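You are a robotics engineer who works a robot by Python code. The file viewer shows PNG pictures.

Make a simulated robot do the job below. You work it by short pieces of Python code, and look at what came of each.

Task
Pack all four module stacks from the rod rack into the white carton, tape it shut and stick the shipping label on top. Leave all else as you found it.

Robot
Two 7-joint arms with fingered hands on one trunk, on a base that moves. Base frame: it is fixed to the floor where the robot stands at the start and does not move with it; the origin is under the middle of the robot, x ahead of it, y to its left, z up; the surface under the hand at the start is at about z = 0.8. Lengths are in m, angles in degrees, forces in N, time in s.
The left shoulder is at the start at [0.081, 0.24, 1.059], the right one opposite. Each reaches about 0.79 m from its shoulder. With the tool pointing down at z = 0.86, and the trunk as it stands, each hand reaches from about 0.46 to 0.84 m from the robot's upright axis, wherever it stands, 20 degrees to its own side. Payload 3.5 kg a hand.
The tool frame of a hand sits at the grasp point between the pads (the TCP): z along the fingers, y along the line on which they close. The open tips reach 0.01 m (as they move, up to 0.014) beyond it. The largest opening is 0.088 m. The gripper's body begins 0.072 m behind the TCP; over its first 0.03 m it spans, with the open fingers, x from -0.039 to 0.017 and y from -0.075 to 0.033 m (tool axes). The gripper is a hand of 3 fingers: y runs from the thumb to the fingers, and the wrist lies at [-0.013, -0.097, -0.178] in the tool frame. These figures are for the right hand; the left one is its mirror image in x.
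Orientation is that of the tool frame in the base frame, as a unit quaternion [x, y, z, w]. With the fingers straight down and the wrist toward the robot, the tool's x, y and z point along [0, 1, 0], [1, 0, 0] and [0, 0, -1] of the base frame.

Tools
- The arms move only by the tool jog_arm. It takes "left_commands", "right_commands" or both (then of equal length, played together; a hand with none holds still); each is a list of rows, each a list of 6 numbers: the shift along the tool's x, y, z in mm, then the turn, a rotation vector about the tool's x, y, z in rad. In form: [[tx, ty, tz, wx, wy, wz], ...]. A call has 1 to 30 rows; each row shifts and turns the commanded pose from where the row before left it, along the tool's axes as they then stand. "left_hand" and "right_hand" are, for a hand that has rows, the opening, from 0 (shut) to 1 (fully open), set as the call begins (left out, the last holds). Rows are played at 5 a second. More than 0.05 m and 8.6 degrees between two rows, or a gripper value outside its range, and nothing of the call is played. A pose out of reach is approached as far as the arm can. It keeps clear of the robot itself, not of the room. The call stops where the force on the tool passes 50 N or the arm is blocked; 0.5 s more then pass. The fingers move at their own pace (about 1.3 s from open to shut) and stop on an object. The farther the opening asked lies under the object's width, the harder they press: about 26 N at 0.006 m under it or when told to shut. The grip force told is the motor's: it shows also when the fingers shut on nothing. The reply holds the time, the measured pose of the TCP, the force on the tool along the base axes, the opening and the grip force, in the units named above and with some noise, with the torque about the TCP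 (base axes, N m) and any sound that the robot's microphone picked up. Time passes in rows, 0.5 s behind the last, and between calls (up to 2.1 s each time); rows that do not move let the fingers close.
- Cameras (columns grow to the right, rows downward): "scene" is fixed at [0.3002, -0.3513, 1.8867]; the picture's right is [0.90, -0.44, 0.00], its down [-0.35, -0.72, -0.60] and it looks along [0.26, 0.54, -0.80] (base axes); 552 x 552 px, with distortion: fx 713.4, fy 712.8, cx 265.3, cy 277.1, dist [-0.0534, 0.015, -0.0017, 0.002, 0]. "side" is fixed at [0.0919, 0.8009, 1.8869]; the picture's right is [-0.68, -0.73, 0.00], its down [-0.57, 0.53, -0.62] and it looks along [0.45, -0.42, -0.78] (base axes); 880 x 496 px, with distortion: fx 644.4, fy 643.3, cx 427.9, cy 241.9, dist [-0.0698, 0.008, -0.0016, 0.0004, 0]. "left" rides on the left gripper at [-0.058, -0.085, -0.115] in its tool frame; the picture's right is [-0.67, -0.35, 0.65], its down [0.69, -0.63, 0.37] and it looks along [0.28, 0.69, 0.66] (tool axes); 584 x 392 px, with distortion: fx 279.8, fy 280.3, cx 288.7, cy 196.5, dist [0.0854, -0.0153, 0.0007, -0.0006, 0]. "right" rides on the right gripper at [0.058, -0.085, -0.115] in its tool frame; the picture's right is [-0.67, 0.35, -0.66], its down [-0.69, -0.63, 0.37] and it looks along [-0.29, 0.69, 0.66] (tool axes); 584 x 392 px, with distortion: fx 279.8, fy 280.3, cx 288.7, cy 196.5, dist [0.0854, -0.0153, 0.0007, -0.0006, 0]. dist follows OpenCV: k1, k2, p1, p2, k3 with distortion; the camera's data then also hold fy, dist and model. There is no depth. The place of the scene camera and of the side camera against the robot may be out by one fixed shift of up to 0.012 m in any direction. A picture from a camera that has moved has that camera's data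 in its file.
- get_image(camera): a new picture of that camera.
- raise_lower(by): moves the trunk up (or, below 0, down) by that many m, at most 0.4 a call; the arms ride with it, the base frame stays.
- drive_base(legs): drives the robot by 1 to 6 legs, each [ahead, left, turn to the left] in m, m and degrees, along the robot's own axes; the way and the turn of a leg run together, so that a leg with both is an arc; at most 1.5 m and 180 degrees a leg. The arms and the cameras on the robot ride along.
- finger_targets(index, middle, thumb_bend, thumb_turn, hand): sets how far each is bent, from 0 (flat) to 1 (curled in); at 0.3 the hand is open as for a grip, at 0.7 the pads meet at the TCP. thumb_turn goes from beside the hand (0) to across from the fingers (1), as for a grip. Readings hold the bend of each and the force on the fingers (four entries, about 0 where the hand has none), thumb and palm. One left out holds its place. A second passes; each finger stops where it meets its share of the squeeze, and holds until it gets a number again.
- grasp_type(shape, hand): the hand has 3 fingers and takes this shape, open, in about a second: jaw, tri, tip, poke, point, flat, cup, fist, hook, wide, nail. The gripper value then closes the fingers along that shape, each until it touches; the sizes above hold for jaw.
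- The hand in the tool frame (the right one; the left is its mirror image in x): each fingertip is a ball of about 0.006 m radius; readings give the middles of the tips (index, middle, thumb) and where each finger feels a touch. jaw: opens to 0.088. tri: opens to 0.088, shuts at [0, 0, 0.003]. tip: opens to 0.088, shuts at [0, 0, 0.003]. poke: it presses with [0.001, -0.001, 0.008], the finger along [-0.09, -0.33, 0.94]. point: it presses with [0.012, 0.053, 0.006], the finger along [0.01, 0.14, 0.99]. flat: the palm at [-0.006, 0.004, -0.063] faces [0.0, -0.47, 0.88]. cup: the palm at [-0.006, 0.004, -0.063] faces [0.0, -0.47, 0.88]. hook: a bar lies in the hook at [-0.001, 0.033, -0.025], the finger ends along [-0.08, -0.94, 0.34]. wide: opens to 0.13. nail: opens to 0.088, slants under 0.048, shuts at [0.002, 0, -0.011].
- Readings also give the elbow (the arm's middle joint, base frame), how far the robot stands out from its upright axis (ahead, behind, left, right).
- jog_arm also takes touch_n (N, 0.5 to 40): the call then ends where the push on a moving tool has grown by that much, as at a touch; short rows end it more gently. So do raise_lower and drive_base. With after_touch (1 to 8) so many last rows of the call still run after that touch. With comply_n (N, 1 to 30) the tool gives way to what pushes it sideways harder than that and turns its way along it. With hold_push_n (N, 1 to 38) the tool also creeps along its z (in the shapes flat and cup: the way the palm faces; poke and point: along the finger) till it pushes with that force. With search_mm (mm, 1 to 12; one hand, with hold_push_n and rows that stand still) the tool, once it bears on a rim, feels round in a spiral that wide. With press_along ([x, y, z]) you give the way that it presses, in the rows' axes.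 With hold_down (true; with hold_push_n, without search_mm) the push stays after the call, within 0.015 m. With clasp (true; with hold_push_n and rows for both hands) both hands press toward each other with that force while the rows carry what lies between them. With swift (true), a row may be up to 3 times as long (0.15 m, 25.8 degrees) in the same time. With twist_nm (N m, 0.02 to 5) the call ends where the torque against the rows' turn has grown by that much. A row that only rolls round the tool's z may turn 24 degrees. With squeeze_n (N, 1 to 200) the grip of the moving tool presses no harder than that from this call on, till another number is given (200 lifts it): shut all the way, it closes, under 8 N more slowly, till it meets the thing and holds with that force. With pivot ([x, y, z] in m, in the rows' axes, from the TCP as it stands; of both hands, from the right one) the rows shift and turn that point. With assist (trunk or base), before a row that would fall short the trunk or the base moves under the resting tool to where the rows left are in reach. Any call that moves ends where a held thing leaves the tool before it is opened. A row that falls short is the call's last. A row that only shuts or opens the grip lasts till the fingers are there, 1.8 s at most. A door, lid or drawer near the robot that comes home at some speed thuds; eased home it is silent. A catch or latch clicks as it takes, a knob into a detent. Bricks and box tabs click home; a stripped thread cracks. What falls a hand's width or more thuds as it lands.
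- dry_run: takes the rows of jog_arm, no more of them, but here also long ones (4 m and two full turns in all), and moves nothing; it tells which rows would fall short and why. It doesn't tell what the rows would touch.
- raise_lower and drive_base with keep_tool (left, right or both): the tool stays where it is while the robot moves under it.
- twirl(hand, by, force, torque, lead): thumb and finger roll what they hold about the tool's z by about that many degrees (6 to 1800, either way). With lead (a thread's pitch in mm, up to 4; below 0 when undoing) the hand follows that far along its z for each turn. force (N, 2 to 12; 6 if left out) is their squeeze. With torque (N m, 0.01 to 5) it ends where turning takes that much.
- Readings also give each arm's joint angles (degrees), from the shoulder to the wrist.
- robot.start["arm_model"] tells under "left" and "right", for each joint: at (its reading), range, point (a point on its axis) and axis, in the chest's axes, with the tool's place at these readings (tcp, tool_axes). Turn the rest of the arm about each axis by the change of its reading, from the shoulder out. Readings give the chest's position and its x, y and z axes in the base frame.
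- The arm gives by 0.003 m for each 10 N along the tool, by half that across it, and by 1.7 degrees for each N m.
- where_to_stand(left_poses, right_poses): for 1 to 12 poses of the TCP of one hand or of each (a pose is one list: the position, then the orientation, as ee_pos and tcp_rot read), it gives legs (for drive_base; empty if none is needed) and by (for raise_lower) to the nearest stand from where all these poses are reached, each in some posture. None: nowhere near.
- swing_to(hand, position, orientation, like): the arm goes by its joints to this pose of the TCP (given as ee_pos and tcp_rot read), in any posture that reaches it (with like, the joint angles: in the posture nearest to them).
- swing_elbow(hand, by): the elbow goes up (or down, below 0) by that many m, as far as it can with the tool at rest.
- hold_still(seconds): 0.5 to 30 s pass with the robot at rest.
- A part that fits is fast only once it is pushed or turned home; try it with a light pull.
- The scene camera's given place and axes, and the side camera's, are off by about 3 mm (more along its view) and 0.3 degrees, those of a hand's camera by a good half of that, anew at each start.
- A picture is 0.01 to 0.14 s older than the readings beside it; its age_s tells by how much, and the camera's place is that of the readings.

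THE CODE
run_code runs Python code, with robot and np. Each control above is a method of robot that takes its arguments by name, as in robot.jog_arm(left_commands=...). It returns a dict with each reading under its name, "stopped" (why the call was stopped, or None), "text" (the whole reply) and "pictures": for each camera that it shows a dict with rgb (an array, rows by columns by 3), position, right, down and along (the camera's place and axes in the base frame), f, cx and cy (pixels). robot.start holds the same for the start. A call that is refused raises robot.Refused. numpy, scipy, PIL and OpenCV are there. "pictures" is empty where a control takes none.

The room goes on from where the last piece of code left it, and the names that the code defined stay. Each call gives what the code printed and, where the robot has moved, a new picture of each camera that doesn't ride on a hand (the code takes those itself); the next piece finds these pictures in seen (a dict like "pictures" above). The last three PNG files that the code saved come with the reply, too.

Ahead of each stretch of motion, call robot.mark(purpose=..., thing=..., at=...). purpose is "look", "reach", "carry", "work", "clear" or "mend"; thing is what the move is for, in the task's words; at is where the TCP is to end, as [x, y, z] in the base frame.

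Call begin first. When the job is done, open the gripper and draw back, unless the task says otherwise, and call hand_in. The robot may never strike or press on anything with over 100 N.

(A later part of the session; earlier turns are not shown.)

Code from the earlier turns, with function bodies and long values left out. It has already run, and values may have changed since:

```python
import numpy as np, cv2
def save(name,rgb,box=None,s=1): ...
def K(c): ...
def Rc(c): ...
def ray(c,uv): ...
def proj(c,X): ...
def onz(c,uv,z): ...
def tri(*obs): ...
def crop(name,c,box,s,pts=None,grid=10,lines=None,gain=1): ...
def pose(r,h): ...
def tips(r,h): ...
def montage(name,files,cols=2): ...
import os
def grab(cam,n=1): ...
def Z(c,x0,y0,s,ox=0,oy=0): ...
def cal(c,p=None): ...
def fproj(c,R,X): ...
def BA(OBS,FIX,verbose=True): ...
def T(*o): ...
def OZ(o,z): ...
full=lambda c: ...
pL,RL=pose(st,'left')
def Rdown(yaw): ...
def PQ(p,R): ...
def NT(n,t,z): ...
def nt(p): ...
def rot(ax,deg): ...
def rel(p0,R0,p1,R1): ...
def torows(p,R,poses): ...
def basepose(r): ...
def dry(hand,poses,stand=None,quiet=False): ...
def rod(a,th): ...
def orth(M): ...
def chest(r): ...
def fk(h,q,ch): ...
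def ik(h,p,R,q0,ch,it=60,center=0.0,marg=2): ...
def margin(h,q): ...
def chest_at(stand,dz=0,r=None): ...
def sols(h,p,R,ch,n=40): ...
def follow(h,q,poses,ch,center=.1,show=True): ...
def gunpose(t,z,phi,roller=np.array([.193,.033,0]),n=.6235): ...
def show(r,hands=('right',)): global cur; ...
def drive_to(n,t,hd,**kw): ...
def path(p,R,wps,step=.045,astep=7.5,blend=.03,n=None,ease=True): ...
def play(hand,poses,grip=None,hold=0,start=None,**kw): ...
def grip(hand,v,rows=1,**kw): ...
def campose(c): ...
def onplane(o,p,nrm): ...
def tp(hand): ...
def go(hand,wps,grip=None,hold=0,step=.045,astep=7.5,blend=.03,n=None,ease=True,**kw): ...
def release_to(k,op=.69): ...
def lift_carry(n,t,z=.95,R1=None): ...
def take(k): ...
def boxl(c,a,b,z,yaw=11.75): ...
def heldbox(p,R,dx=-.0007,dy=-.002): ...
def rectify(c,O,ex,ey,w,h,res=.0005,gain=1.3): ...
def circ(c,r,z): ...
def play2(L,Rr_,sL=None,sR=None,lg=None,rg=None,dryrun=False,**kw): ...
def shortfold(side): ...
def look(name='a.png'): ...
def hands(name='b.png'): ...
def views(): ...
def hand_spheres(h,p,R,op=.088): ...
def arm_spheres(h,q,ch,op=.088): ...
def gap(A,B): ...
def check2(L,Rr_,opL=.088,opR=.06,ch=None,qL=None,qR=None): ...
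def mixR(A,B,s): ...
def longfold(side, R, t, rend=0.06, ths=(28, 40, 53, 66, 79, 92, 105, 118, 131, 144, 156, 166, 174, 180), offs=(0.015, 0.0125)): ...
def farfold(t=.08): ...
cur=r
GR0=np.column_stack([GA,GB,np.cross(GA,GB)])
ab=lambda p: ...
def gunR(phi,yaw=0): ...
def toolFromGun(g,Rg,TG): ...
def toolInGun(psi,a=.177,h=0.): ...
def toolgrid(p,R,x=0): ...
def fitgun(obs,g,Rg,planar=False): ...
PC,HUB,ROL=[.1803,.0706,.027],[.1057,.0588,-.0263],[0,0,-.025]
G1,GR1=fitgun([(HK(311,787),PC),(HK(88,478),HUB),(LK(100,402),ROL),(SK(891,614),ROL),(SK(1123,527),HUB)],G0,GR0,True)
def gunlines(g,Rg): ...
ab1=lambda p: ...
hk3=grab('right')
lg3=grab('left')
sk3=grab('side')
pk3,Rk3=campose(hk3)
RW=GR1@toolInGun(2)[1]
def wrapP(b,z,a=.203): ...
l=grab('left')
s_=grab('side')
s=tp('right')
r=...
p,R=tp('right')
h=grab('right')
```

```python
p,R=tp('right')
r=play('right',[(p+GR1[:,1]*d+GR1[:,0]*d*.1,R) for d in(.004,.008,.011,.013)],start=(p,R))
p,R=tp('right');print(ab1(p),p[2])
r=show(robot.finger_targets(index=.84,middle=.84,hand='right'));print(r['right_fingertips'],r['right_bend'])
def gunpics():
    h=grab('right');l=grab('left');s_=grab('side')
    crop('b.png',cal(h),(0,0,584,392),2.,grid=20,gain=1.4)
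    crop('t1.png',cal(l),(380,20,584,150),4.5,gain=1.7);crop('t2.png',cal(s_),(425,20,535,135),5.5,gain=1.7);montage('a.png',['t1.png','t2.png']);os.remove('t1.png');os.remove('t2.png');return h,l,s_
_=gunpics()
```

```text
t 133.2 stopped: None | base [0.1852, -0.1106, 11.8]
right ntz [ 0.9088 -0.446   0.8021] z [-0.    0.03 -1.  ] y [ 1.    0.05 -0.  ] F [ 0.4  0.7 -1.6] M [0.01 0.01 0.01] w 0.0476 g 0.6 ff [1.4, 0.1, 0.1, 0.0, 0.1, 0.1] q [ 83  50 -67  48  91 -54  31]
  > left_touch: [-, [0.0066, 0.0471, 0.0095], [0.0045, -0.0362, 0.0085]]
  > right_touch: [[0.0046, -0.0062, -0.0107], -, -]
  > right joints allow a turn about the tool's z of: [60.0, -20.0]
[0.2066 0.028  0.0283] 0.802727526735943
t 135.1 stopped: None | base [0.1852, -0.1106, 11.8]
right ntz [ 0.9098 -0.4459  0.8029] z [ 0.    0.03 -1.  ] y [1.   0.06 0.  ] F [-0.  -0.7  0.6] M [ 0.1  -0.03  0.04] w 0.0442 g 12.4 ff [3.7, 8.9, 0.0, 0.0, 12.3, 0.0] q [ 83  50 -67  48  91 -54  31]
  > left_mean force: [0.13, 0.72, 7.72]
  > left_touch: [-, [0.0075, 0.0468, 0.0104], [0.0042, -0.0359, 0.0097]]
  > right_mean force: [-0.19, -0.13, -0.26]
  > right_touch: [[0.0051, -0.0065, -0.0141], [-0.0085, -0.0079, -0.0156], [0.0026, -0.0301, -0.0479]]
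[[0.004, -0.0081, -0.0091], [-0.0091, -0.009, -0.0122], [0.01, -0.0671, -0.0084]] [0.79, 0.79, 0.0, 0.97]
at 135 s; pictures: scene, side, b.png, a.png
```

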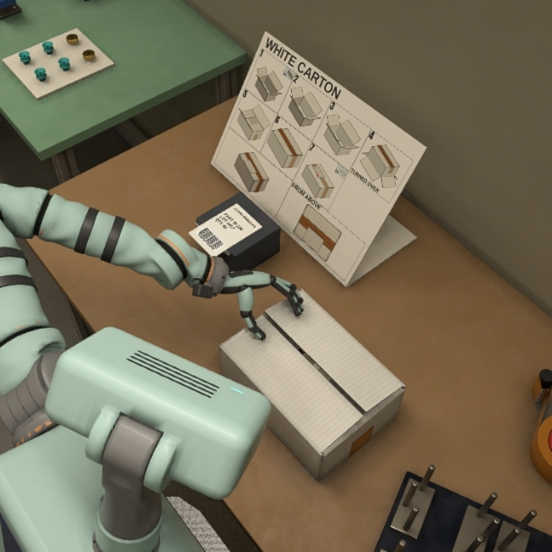

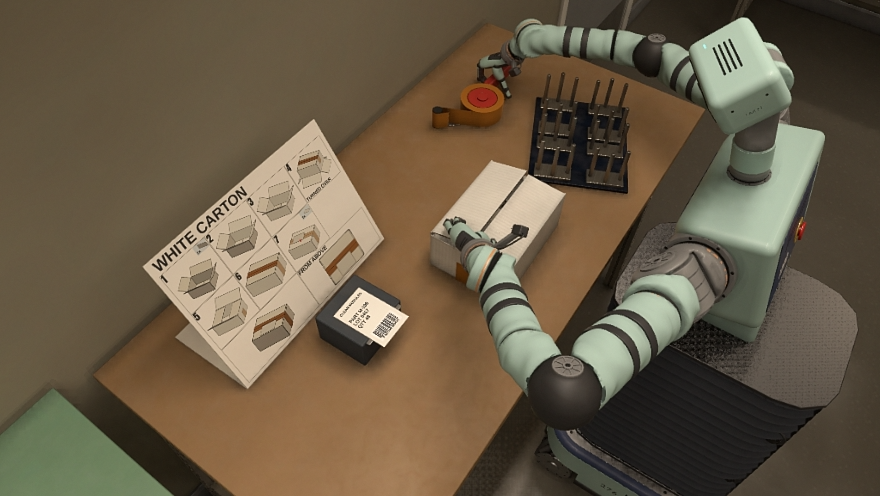

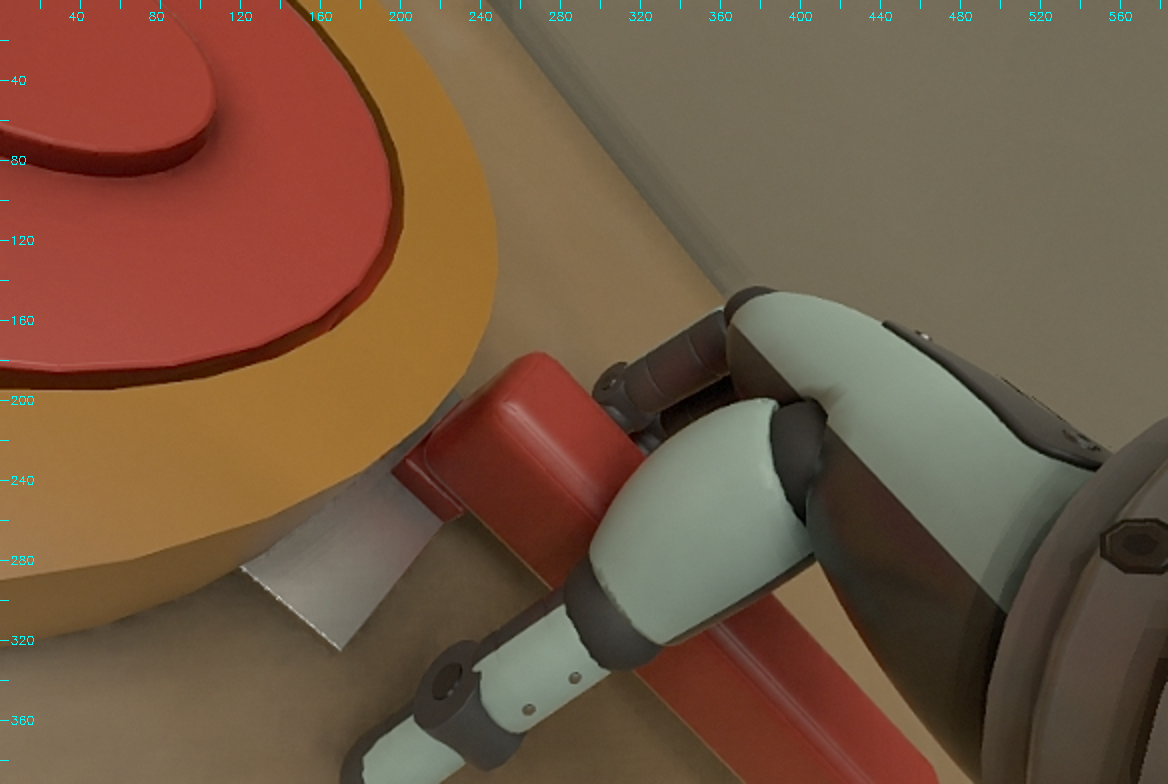

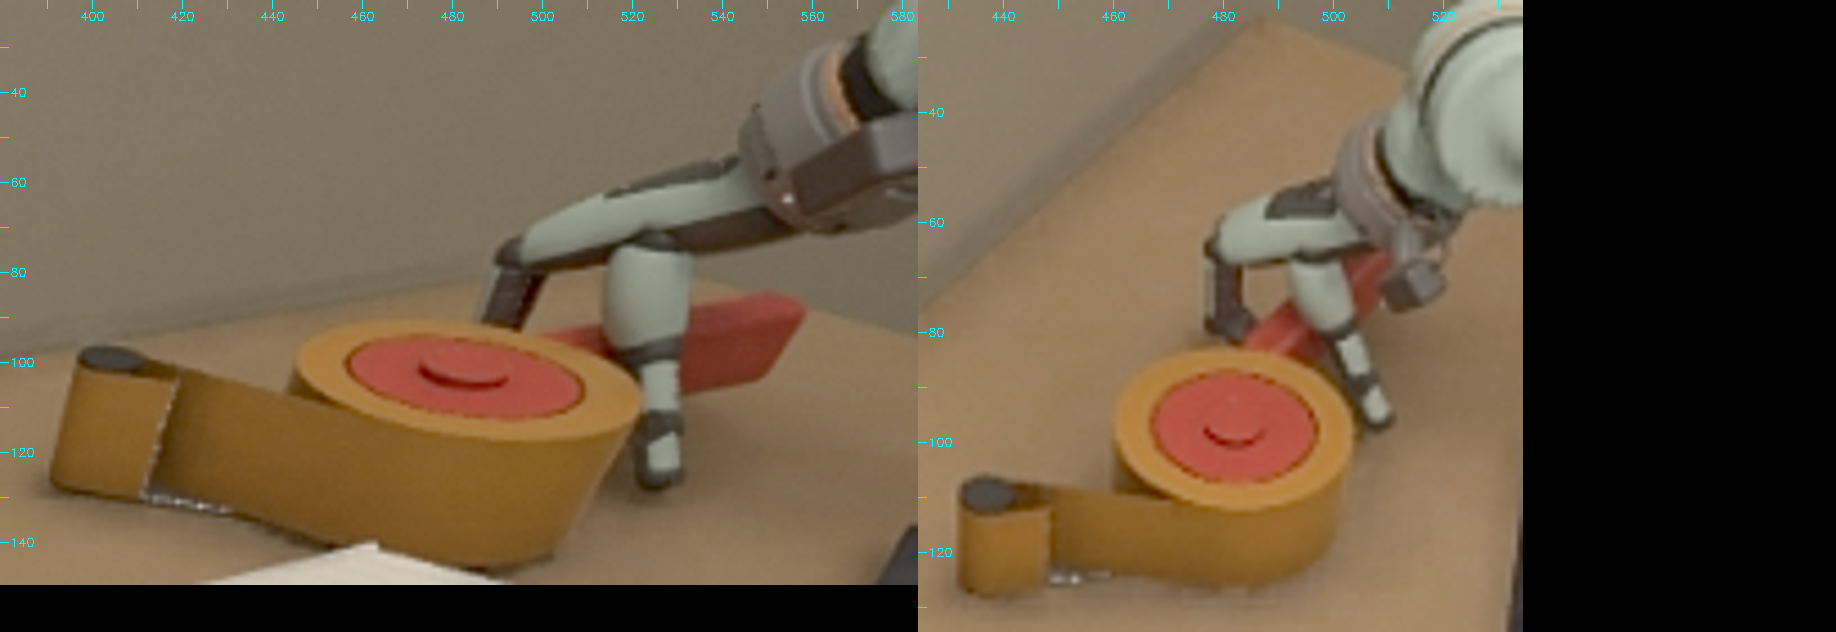

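```python
robot.mark(purpose='mend',thing='tape gun',at=[float(v) for v in NT(.875,-.35,.89)])
r=show(robot.finger_targets(index=.745,middle=.74,hand='right'))
p,R=tp('right')
r=play('right',[(p+R[:,1]*a+[0,0,b],R) for a,b in[(.003,.003),(.006,.009),(.008,.018),(.010,.035),(.010,.058)]],start=(p,R))
if r['stopped']:
    p2,R2_=tp('right');r=play('right',path(p2,R2_,[(p+R[:,1]*.01+[0,0,.02],R),(p+R[:,1]*.01+[0,0,.058],R)],step=.015,blend=.005),start=(p2,R2_))
r=show(robot.grasp_type(shape='wide',hand='right'));print(r['right_fingertips'])
hq,lq,sq=gunpics()
```

```text
t 136.4 stopped: None | base [0.1852, -0.1106, 11.8]
right ntz [ 0.9099 -0.4456  0.803 ] z [-0.    0.03 -1.  ] y [ 1.    0.05 -0.  ] F [ 0.6  0.5 -0.3] M [-0.01  0.03 -0.03] w 0.045 g 0.1 ff [0.1, 0.0, 0.0, 0.0, 0.0, 0.0] q [ 83  50 -67  48  91 -54  31]
  > left_mean force: [0.59, 0.47, 7.59]
  > left_touch: [-, [0.0076, 0.047, 0.0102], [0.003, -0.036, 0.0086]]
  > right_mean force: [0.2, -0.06, 1.75]
t 138.0 stopped: None | base [0.1852, -0.1106, 11.8]
right ntz [ 0.9198 -0.4434  0.861 ] z [-0.    0.03 -1.  ] y [ 1.    0.05 -0.  ] F [-0.1  0.1  0. ] M [ 0.01 -0.02 -0.01] w 0.0487 g 0.0 ff [0.0, 0.1, 0.0, 0.0, 0.0, 0.0] q [ 88  50 -64  46  95 -61  31]
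  > left_touch: [-, [0.0069, 0.0468, 0.0107], [0.0033, -0.0368, 0.009]]
  > right joints allow a turn about the tool's z of: [60.0, -20.0]
t 138.9 stopped: None | base [0.1852, -0.1106, 11.8]
right ntz [ 0.9198 -0.4433  0.8606] z [-0.    0.03 -1.  ] y [ 1.    0.05 -0.  ] F [-0.   0.3 -0.4] M [0.03 0.03 0.01] w 0.128 g 0.0 ff [0.0, 0.1, 0.1, 0.1, 0.0, 0.1] q [ 88  50 -64  46  95 -61  31]
  > left_touch: [-, [0.0077, 0.0466, 0.0102], [0.0024, -0.036, 0.0095]]
[[0.0046, 0.0695, -0.0111], [-0.0094, 0.0669, -0.0075], [-0.0009, -0.0711, -0.0115]]
at 139 s; pictures: scene, side, b.png, a.png
```

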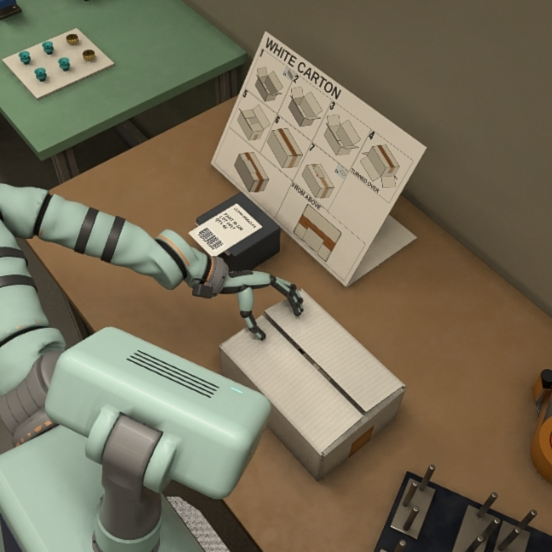

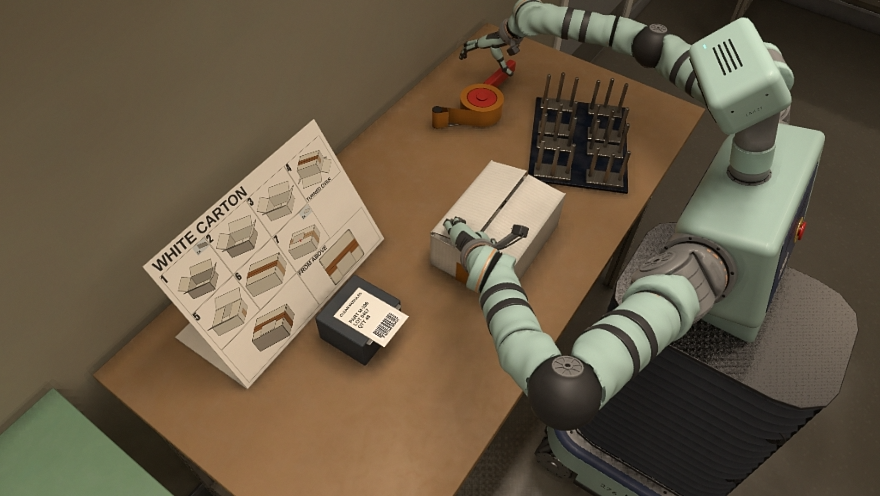

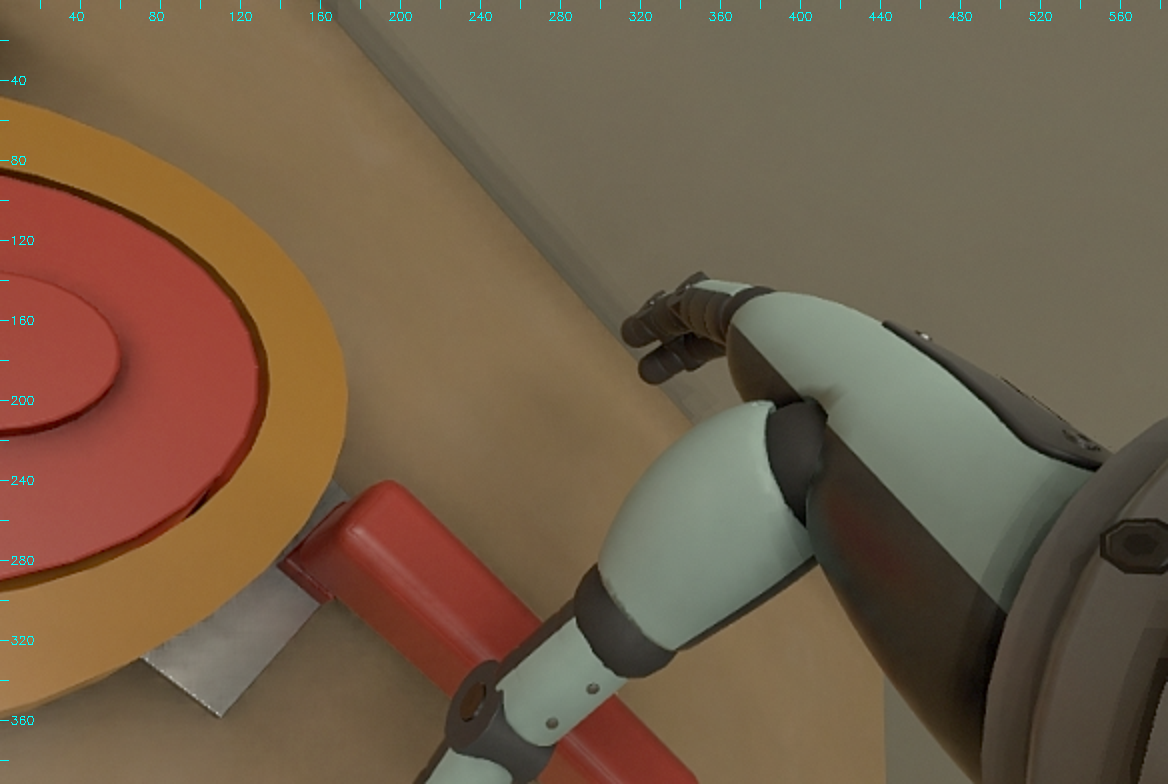

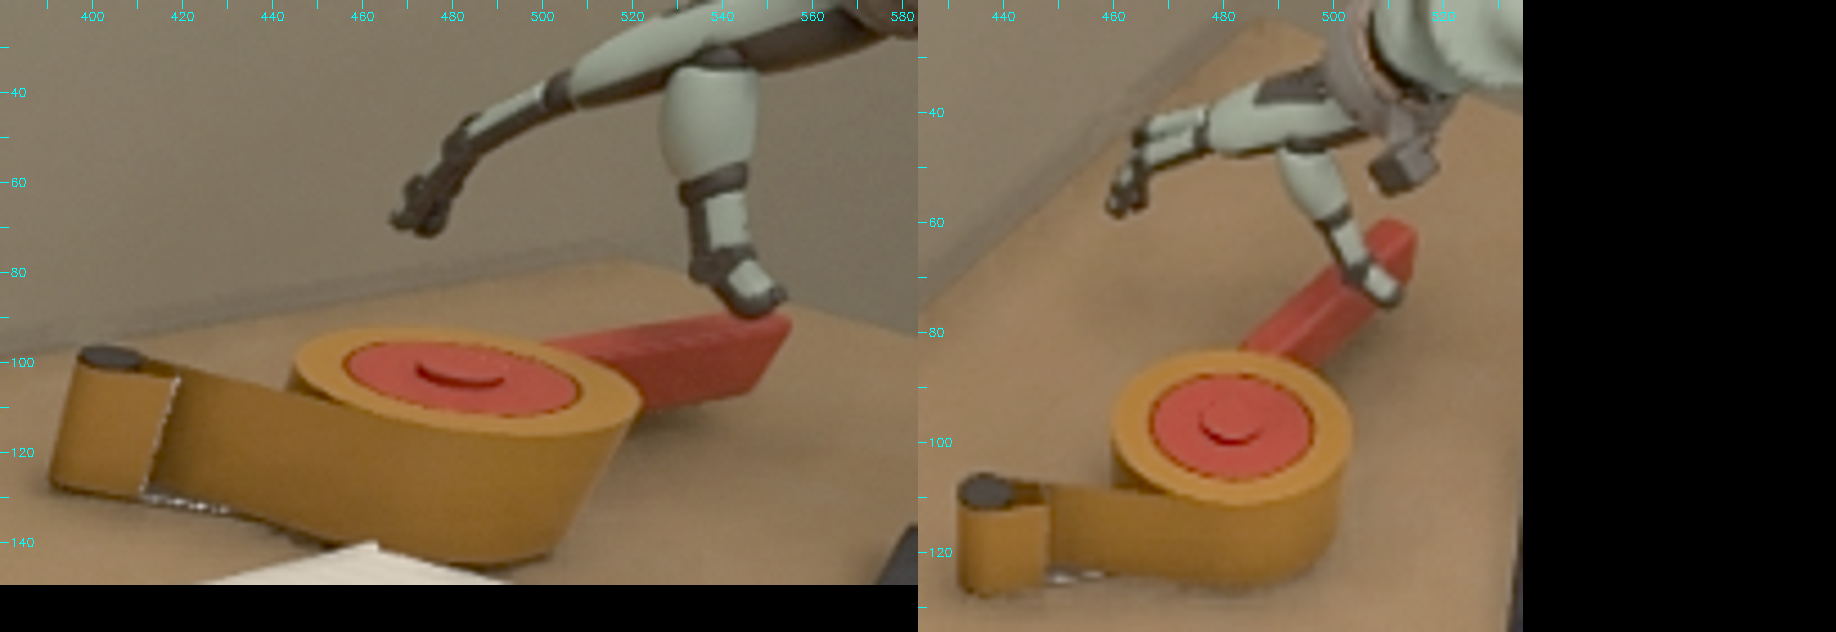

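```python
G2,GR2=fitgun([(Z(hq,0,0,2)(219,716),PC),(Z(lq,380,20,4.5)(110,357),ROL),(Z(lq,380,20,4.5)(461,368),HUB),(Z(sq,425,20,5.5,918,0)(988,493),ROL),(Z(sq,425,20,5.5,918,0)(1232,418),HUB)],G1,GR1,True)
print(G2,GR2, np.degrees(np.arctan2(GR2[1,0],GR2[0,0])),np.degrees(np.arctan2(GR0[1,0],GR0[0,0])))
```

```text
px res [-0.2 -0.5  1.1 -0.7  1.1 -0.2 -0.6 -0.4 -0.   0.6]
[ 0.9657 -0.0501  0.831 ] [[ 0.1516 -0.9884  0.    ]
 [-0.9884 -0.1516  0.    ]
 [ 0.      0.     -1.    ]] -81.27825204192999 -71.58316555507486
at 139 s; pictures: none, as the robot has not moved
```

```python
h=grab('right',4);l=grab('left',4);s_=grab('side',4);sc=grab('scene',4)
crop('a.png',cal(h),(0,0,584,392),2,gain=1.5,lines=gunlines(G2,GR2))
crop('b.png',cal(s_),(250,0,650,330),3,gain=1.4,lines=gunlines(G2,GR2))
crop('c.png',cal(sc),(100,50,552,552),2,gain=1.4,lines=gunlines(G2,GR2))
print(cur['text'])
```

```text
time: 138.9
left_ee_pos: [0.5943, 0.1976, 0.9209]
left_tcp_rot: [0.588, 0.709, -0.223, 0.318]
left_force: [-0.1, -0.1, 7.1]
left_moment: [-0.05, -0.11, -0.01]
left_gripper_width: 0.0547
left_grasp_force: 3.5
left_shape: fingers
left_bend: [0.43, 0.34, 0.47, 0.99]
left_finger forces: [0.1, 4.6, 0.0, 0.0, 3.1, 0.0]
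left_fingertips: [[-0.0053, 0.036, 0.0036], [0.0038, 0.0449, 0.0031], [-0.0002, -0.0342, 0.0021]]
left_touch: [-, [0.0077, 0.0466, 0.0102], [0.0024, -0.036, 0.0095]]
left_joint angles: [53.5, 106.4, -53.2, 134.3, 72.2, -12.6, 84.8]
left_elbow: [0.2246, 0.4355, 1.1357]
right_ee_pos: [0.9906, -0.2476, 0.8606]
right_tcp_rot: [0.61, 0.792, 0.008, -0.012]
right_force: [-0.1, 0.3, -0.4]
right_moment: [0.02, 0.03, 0.01]
right_gripper_width: 0.128
right_grasp_force: 0.0
right_shape: wide
right_bend: [0.15, 0.18, 0.0, 1.0]
right_finger forces: [0.0, 0.1, 0.1, 0.1, 0.0, 0.1]
right_fingertips: [[0.0046, 0.0695, -0.0111], [-0.0094, 0.0669, -0.0075], [-0.0009, -0.0711, -0.0115]]
right_joint angles: [88.2, 49.9, -64.5, 46.1, 94.6, -61.2, 30.9]
right_elbow: [0.6273, -0.3919, 1.0483]
trunk travel left (down, up): [-0.148, 0.307]
robot x, y, heading: [0.1852, -0.1106, 11.8]
stands out: [0.839, 0.239, 0.601, 0.428]
chest position: [0.232, -0.0981, 1.065]
chest axes: [[0.9482, 0.1995, -0.2472], [-0.2059, 0.9786, -0.0002], [0.2419, 0.0511, 0.969]]
at 139 s; pictures: a.png, b.png, c.png
```

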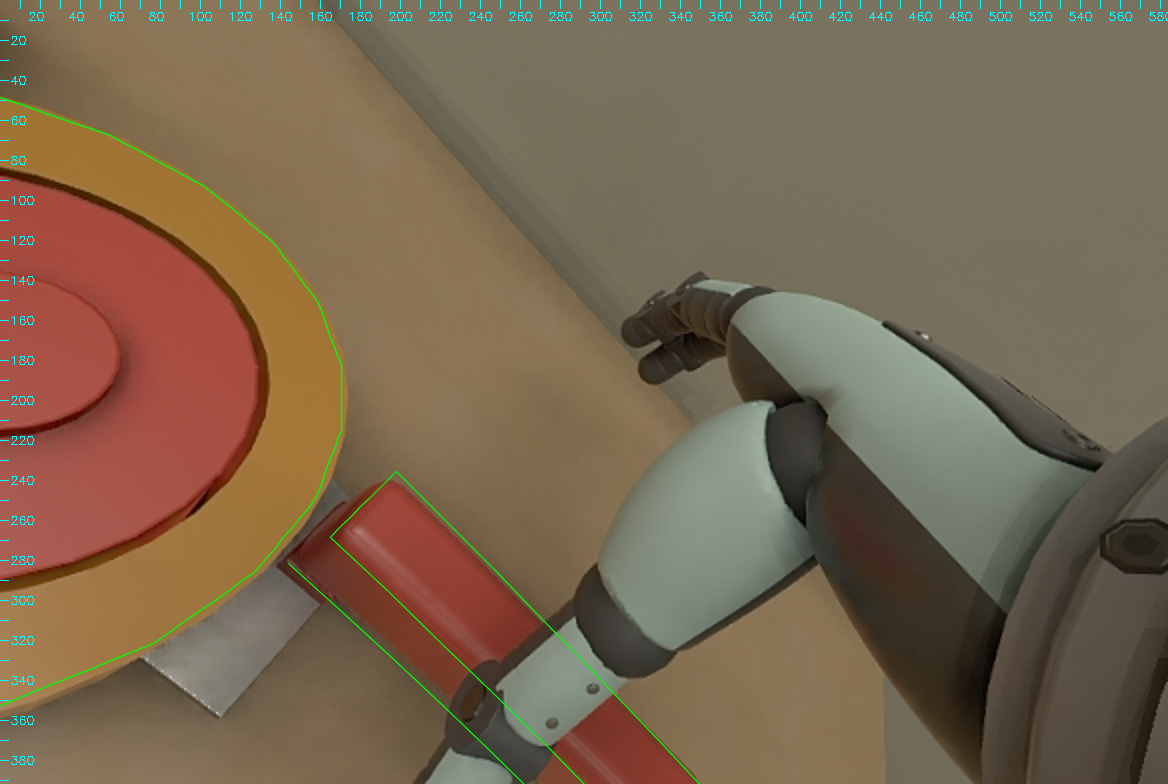

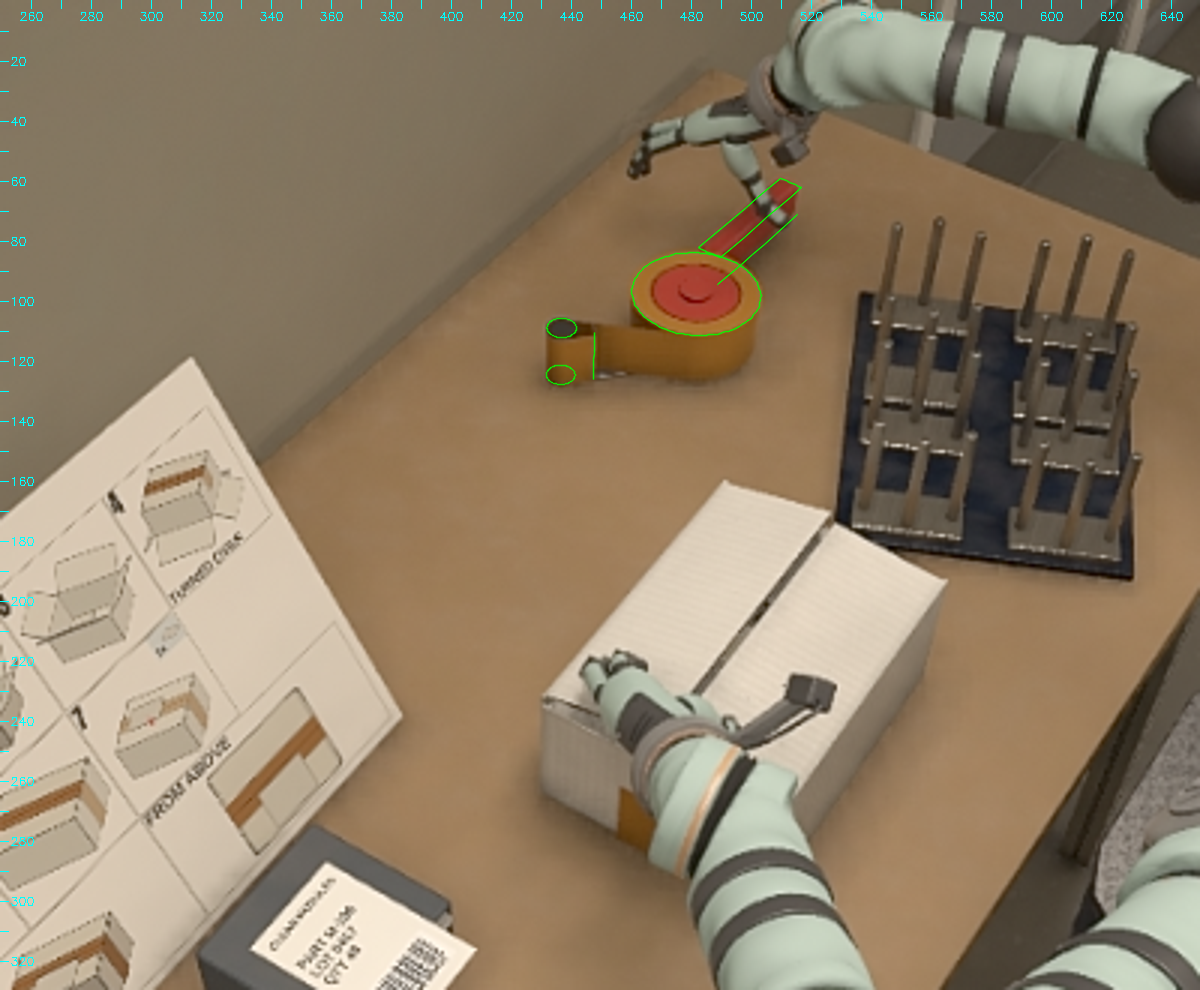

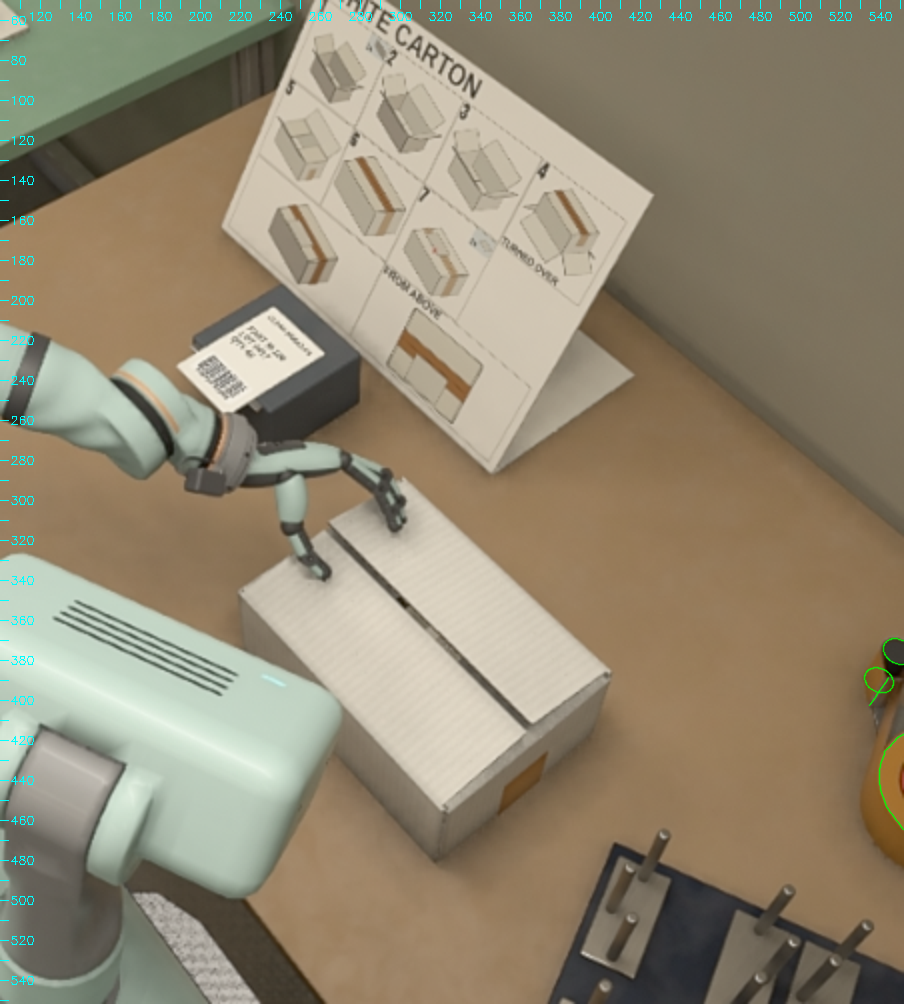

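```python
pR,RR=campose(h)
def onplane_tool(c,uv,x):
    cc=cal(c)
    from scipy.optimize import least_squares
    f=lambda v:proj(cc,pR+RR@np.array([x,v[0],v[1]]))[0]-np.array(uv)
    return least_squares(f,[0,-.03],x_scale=.01).x
tipsT=[[0.0046, 0.0695, -0.0111], [-0.0094, 0.0669, -0.0075], [-0.0009, -0.0711, -0.0115]]
grid_=[[pR+RR@np.array([0,y,z]) for z in (-.1,0.01)] for y in np.arange(-.08,.081,.02)]+[[pR+RR@np.array([0,y,z]) for y in (-.08,.08)] for z in np.arange(-.1,.011,.02)]
crop('a.png',cal(h),(150,100,500,392),3,gain=1.6,lines=grid_,pts=[pR+RR@np.array(v) for v in tipsT])
crop('b.png',cal(s_),(445,10,535,90),10,gain=1.5,lines=grid_,pts=[pR+RR@np.array(v) for v in tipsT])
for nm,uv,x in [('thumb j1',(320,312),0),('thumb j2',(243,355),0)]:
    print(nm,onplane_tool(h,uv,x))
```

```text
thumb j1 [-0.0402 -0.0489]
thumb j2 [-0.0531 -0.0156]
at 139 s; pictures: a.png, b.png
```

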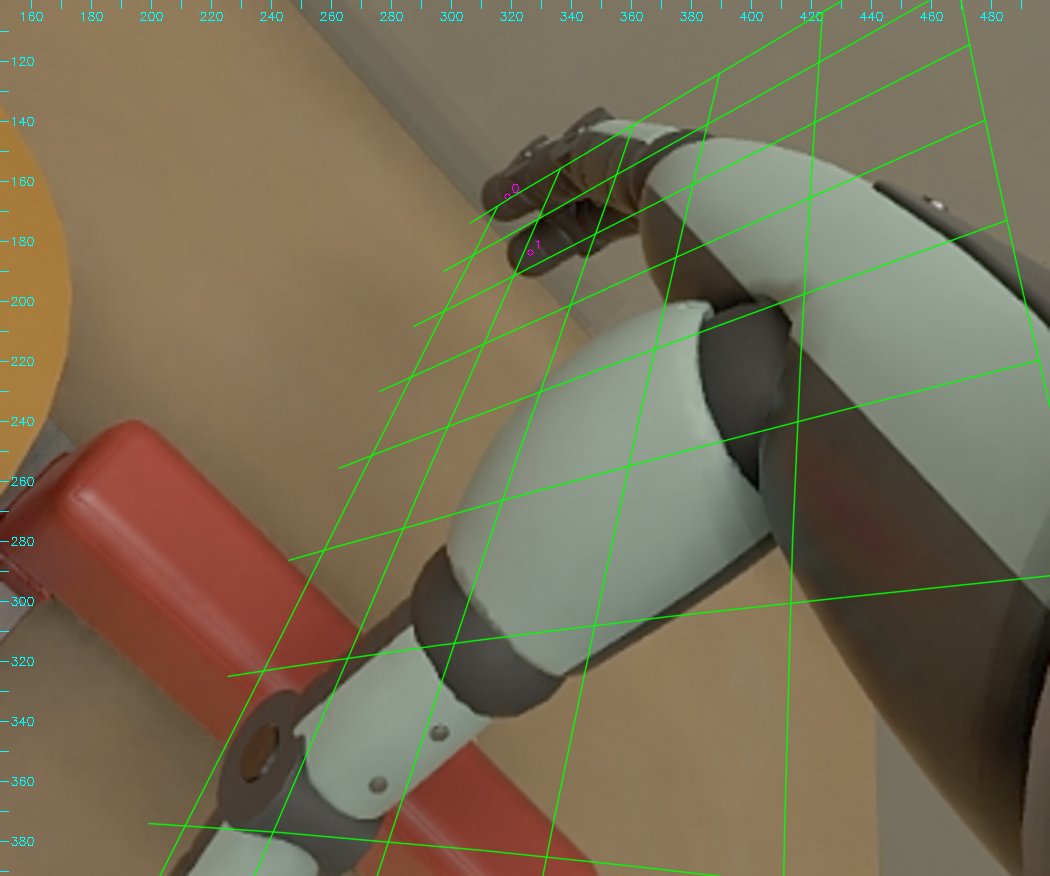

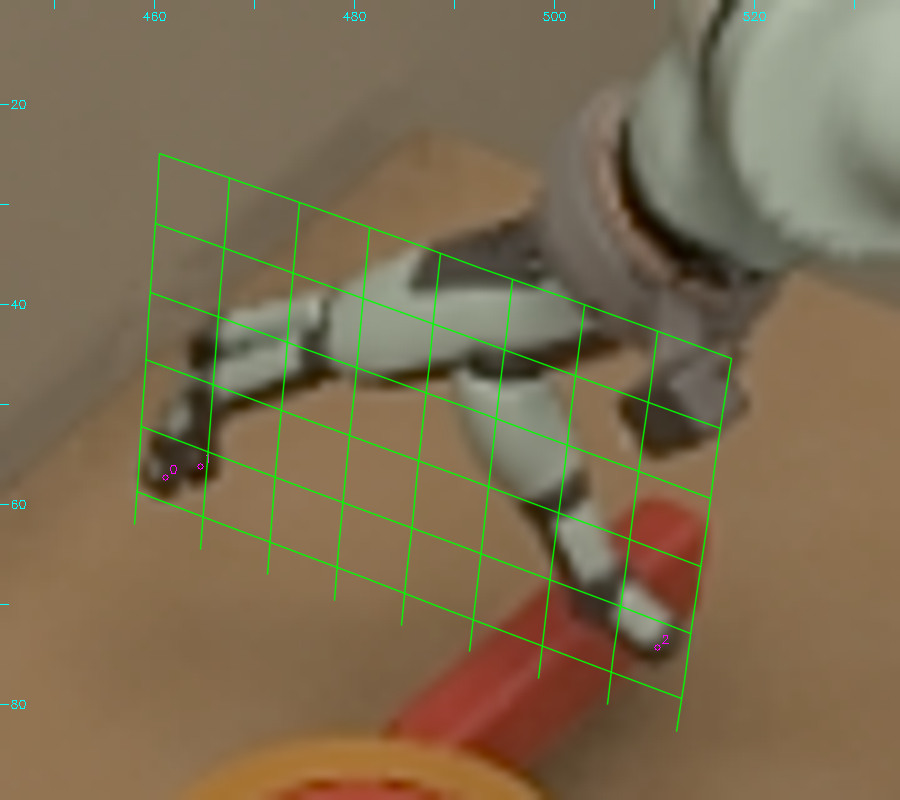

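```python
st=robot.start
print([k for k in st.keys()])
c0=st['pictures']['right']
print(st['right_fingertips'],st['right_bend'])
p0,R0=campose(c0)
g0=[[p0+R0@np.array([0,y,z]) for z in (-.1,0.01)] for y in np.arange(-.08,.081,.02)]+[[p0+R0@np.array([0,y,z]) for y in (-.08,.08)] for z in np.arange(-.1,.011,.02)]
crop('a.png',cal(c0),(150,100,500,392),3,gain=1.6,lines=g0,pts=[p0+R0@np.array(v) for v in st['right_fingertips']])
pL,RL=campose(l)
g1=[[pL+RL@np.array([0,y,z]) for z in (-.1,0.01)] for y in np.arange(-.08,.081,.02)]+[[pL+RL@np.array([0,y,z]) for y in (-.08,.08)] for z in np.arange(-.1,.011,.02)]
crop('b.png',cal(l),(84,100,434,392),3,gain=1.6,lines=g1,pts=[pL+RL@np.array(v) for v in cur['left_fingertips']])
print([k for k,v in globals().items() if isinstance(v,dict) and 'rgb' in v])
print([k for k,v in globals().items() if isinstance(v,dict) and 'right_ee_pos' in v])
```

```text
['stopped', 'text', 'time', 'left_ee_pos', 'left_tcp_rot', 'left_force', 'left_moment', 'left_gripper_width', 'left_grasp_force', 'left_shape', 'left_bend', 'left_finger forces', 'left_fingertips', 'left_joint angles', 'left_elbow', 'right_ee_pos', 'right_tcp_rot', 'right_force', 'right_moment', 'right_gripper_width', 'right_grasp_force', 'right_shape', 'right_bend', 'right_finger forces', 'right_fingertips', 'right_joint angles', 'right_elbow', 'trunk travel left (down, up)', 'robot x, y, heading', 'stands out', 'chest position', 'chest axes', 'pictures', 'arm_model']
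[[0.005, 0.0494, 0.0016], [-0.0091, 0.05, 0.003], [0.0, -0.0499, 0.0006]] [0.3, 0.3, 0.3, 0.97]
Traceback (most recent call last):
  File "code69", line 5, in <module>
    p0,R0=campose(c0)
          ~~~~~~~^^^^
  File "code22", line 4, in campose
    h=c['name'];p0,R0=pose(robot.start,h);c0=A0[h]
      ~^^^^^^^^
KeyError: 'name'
at 139 s; pictures: none, as the robot has not moved
```

```python
c0=dict(st['pictures']['right']);c0['name']='right'
p0,R0=campose(c0)
g0=[[p0+R0@np.array([0,y,z]) for z in (-.1,0.01)] for y in np.arange(-.08,.081,.02)]+[[p0+R0@np.array([0,y,z]) for y in (-.08,.08)] for z in np.arange(-.1,.011,.02)]
crop('a.png',cal(c0),(150,100,500,392),3,gain=1.6,lines=g0,pts=[p0+R0@np.array(v) for v in st['right_fingertips']])
pL,RL=campose(l)
g1=[[pL+RL@np.array([0,y,z]) for z in (-.1,0.01)] for y in np.arange(-.08,.081,.02)]+[[pL+RL@np.array([0,y,z]) for y in (-.08,.08)] for z in np.arange(-.1,.011,.02)]
crop('b.png',cal(l),(84,100,434,392),3,gain=1.6,lines=g1,pts=[pL+RL@np.array(v) for v in cur['left_fingertips']])
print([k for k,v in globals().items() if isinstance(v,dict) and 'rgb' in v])
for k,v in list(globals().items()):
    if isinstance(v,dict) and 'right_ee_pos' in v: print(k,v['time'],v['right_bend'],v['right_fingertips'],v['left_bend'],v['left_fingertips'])
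```

```text
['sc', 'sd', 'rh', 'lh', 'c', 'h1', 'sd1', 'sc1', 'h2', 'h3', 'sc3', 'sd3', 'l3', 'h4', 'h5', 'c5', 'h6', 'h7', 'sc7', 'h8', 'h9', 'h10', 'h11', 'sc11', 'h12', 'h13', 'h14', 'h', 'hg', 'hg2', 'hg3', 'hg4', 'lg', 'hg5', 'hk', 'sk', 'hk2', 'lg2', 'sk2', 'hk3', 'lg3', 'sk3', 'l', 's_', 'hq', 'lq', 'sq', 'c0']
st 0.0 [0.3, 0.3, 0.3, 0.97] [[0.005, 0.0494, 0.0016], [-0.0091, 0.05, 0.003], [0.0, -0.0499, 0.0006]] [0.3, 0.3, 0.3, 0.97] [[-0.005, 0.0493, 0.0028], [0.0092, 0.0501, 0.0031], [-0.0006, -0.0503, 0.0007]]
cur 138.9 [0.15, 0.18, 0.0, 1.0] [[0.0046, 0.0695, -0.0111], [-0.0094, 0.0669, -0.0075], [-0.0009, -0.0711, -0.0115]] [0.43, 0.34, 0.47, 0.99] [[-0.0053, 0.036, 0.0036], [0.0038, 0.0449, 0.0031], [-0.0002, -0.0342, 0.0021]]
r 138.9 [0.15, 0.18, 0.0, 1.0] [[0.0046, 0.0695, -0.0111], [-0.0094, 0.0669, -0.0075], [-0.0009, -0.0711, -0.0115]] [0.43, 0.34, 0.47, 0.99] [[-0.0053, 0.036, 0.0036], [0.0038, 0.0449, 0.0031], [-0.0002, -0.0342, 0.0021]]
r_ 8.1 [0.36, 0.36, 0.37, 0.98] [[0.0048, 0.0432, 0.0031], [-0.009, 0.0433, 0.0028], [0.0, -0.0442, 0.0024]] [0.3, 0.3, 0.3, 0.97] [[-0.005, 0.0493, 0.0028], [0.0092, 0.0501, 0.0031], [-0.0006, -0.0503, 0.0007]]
at 139 s; pictures: a.png, b.png
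```

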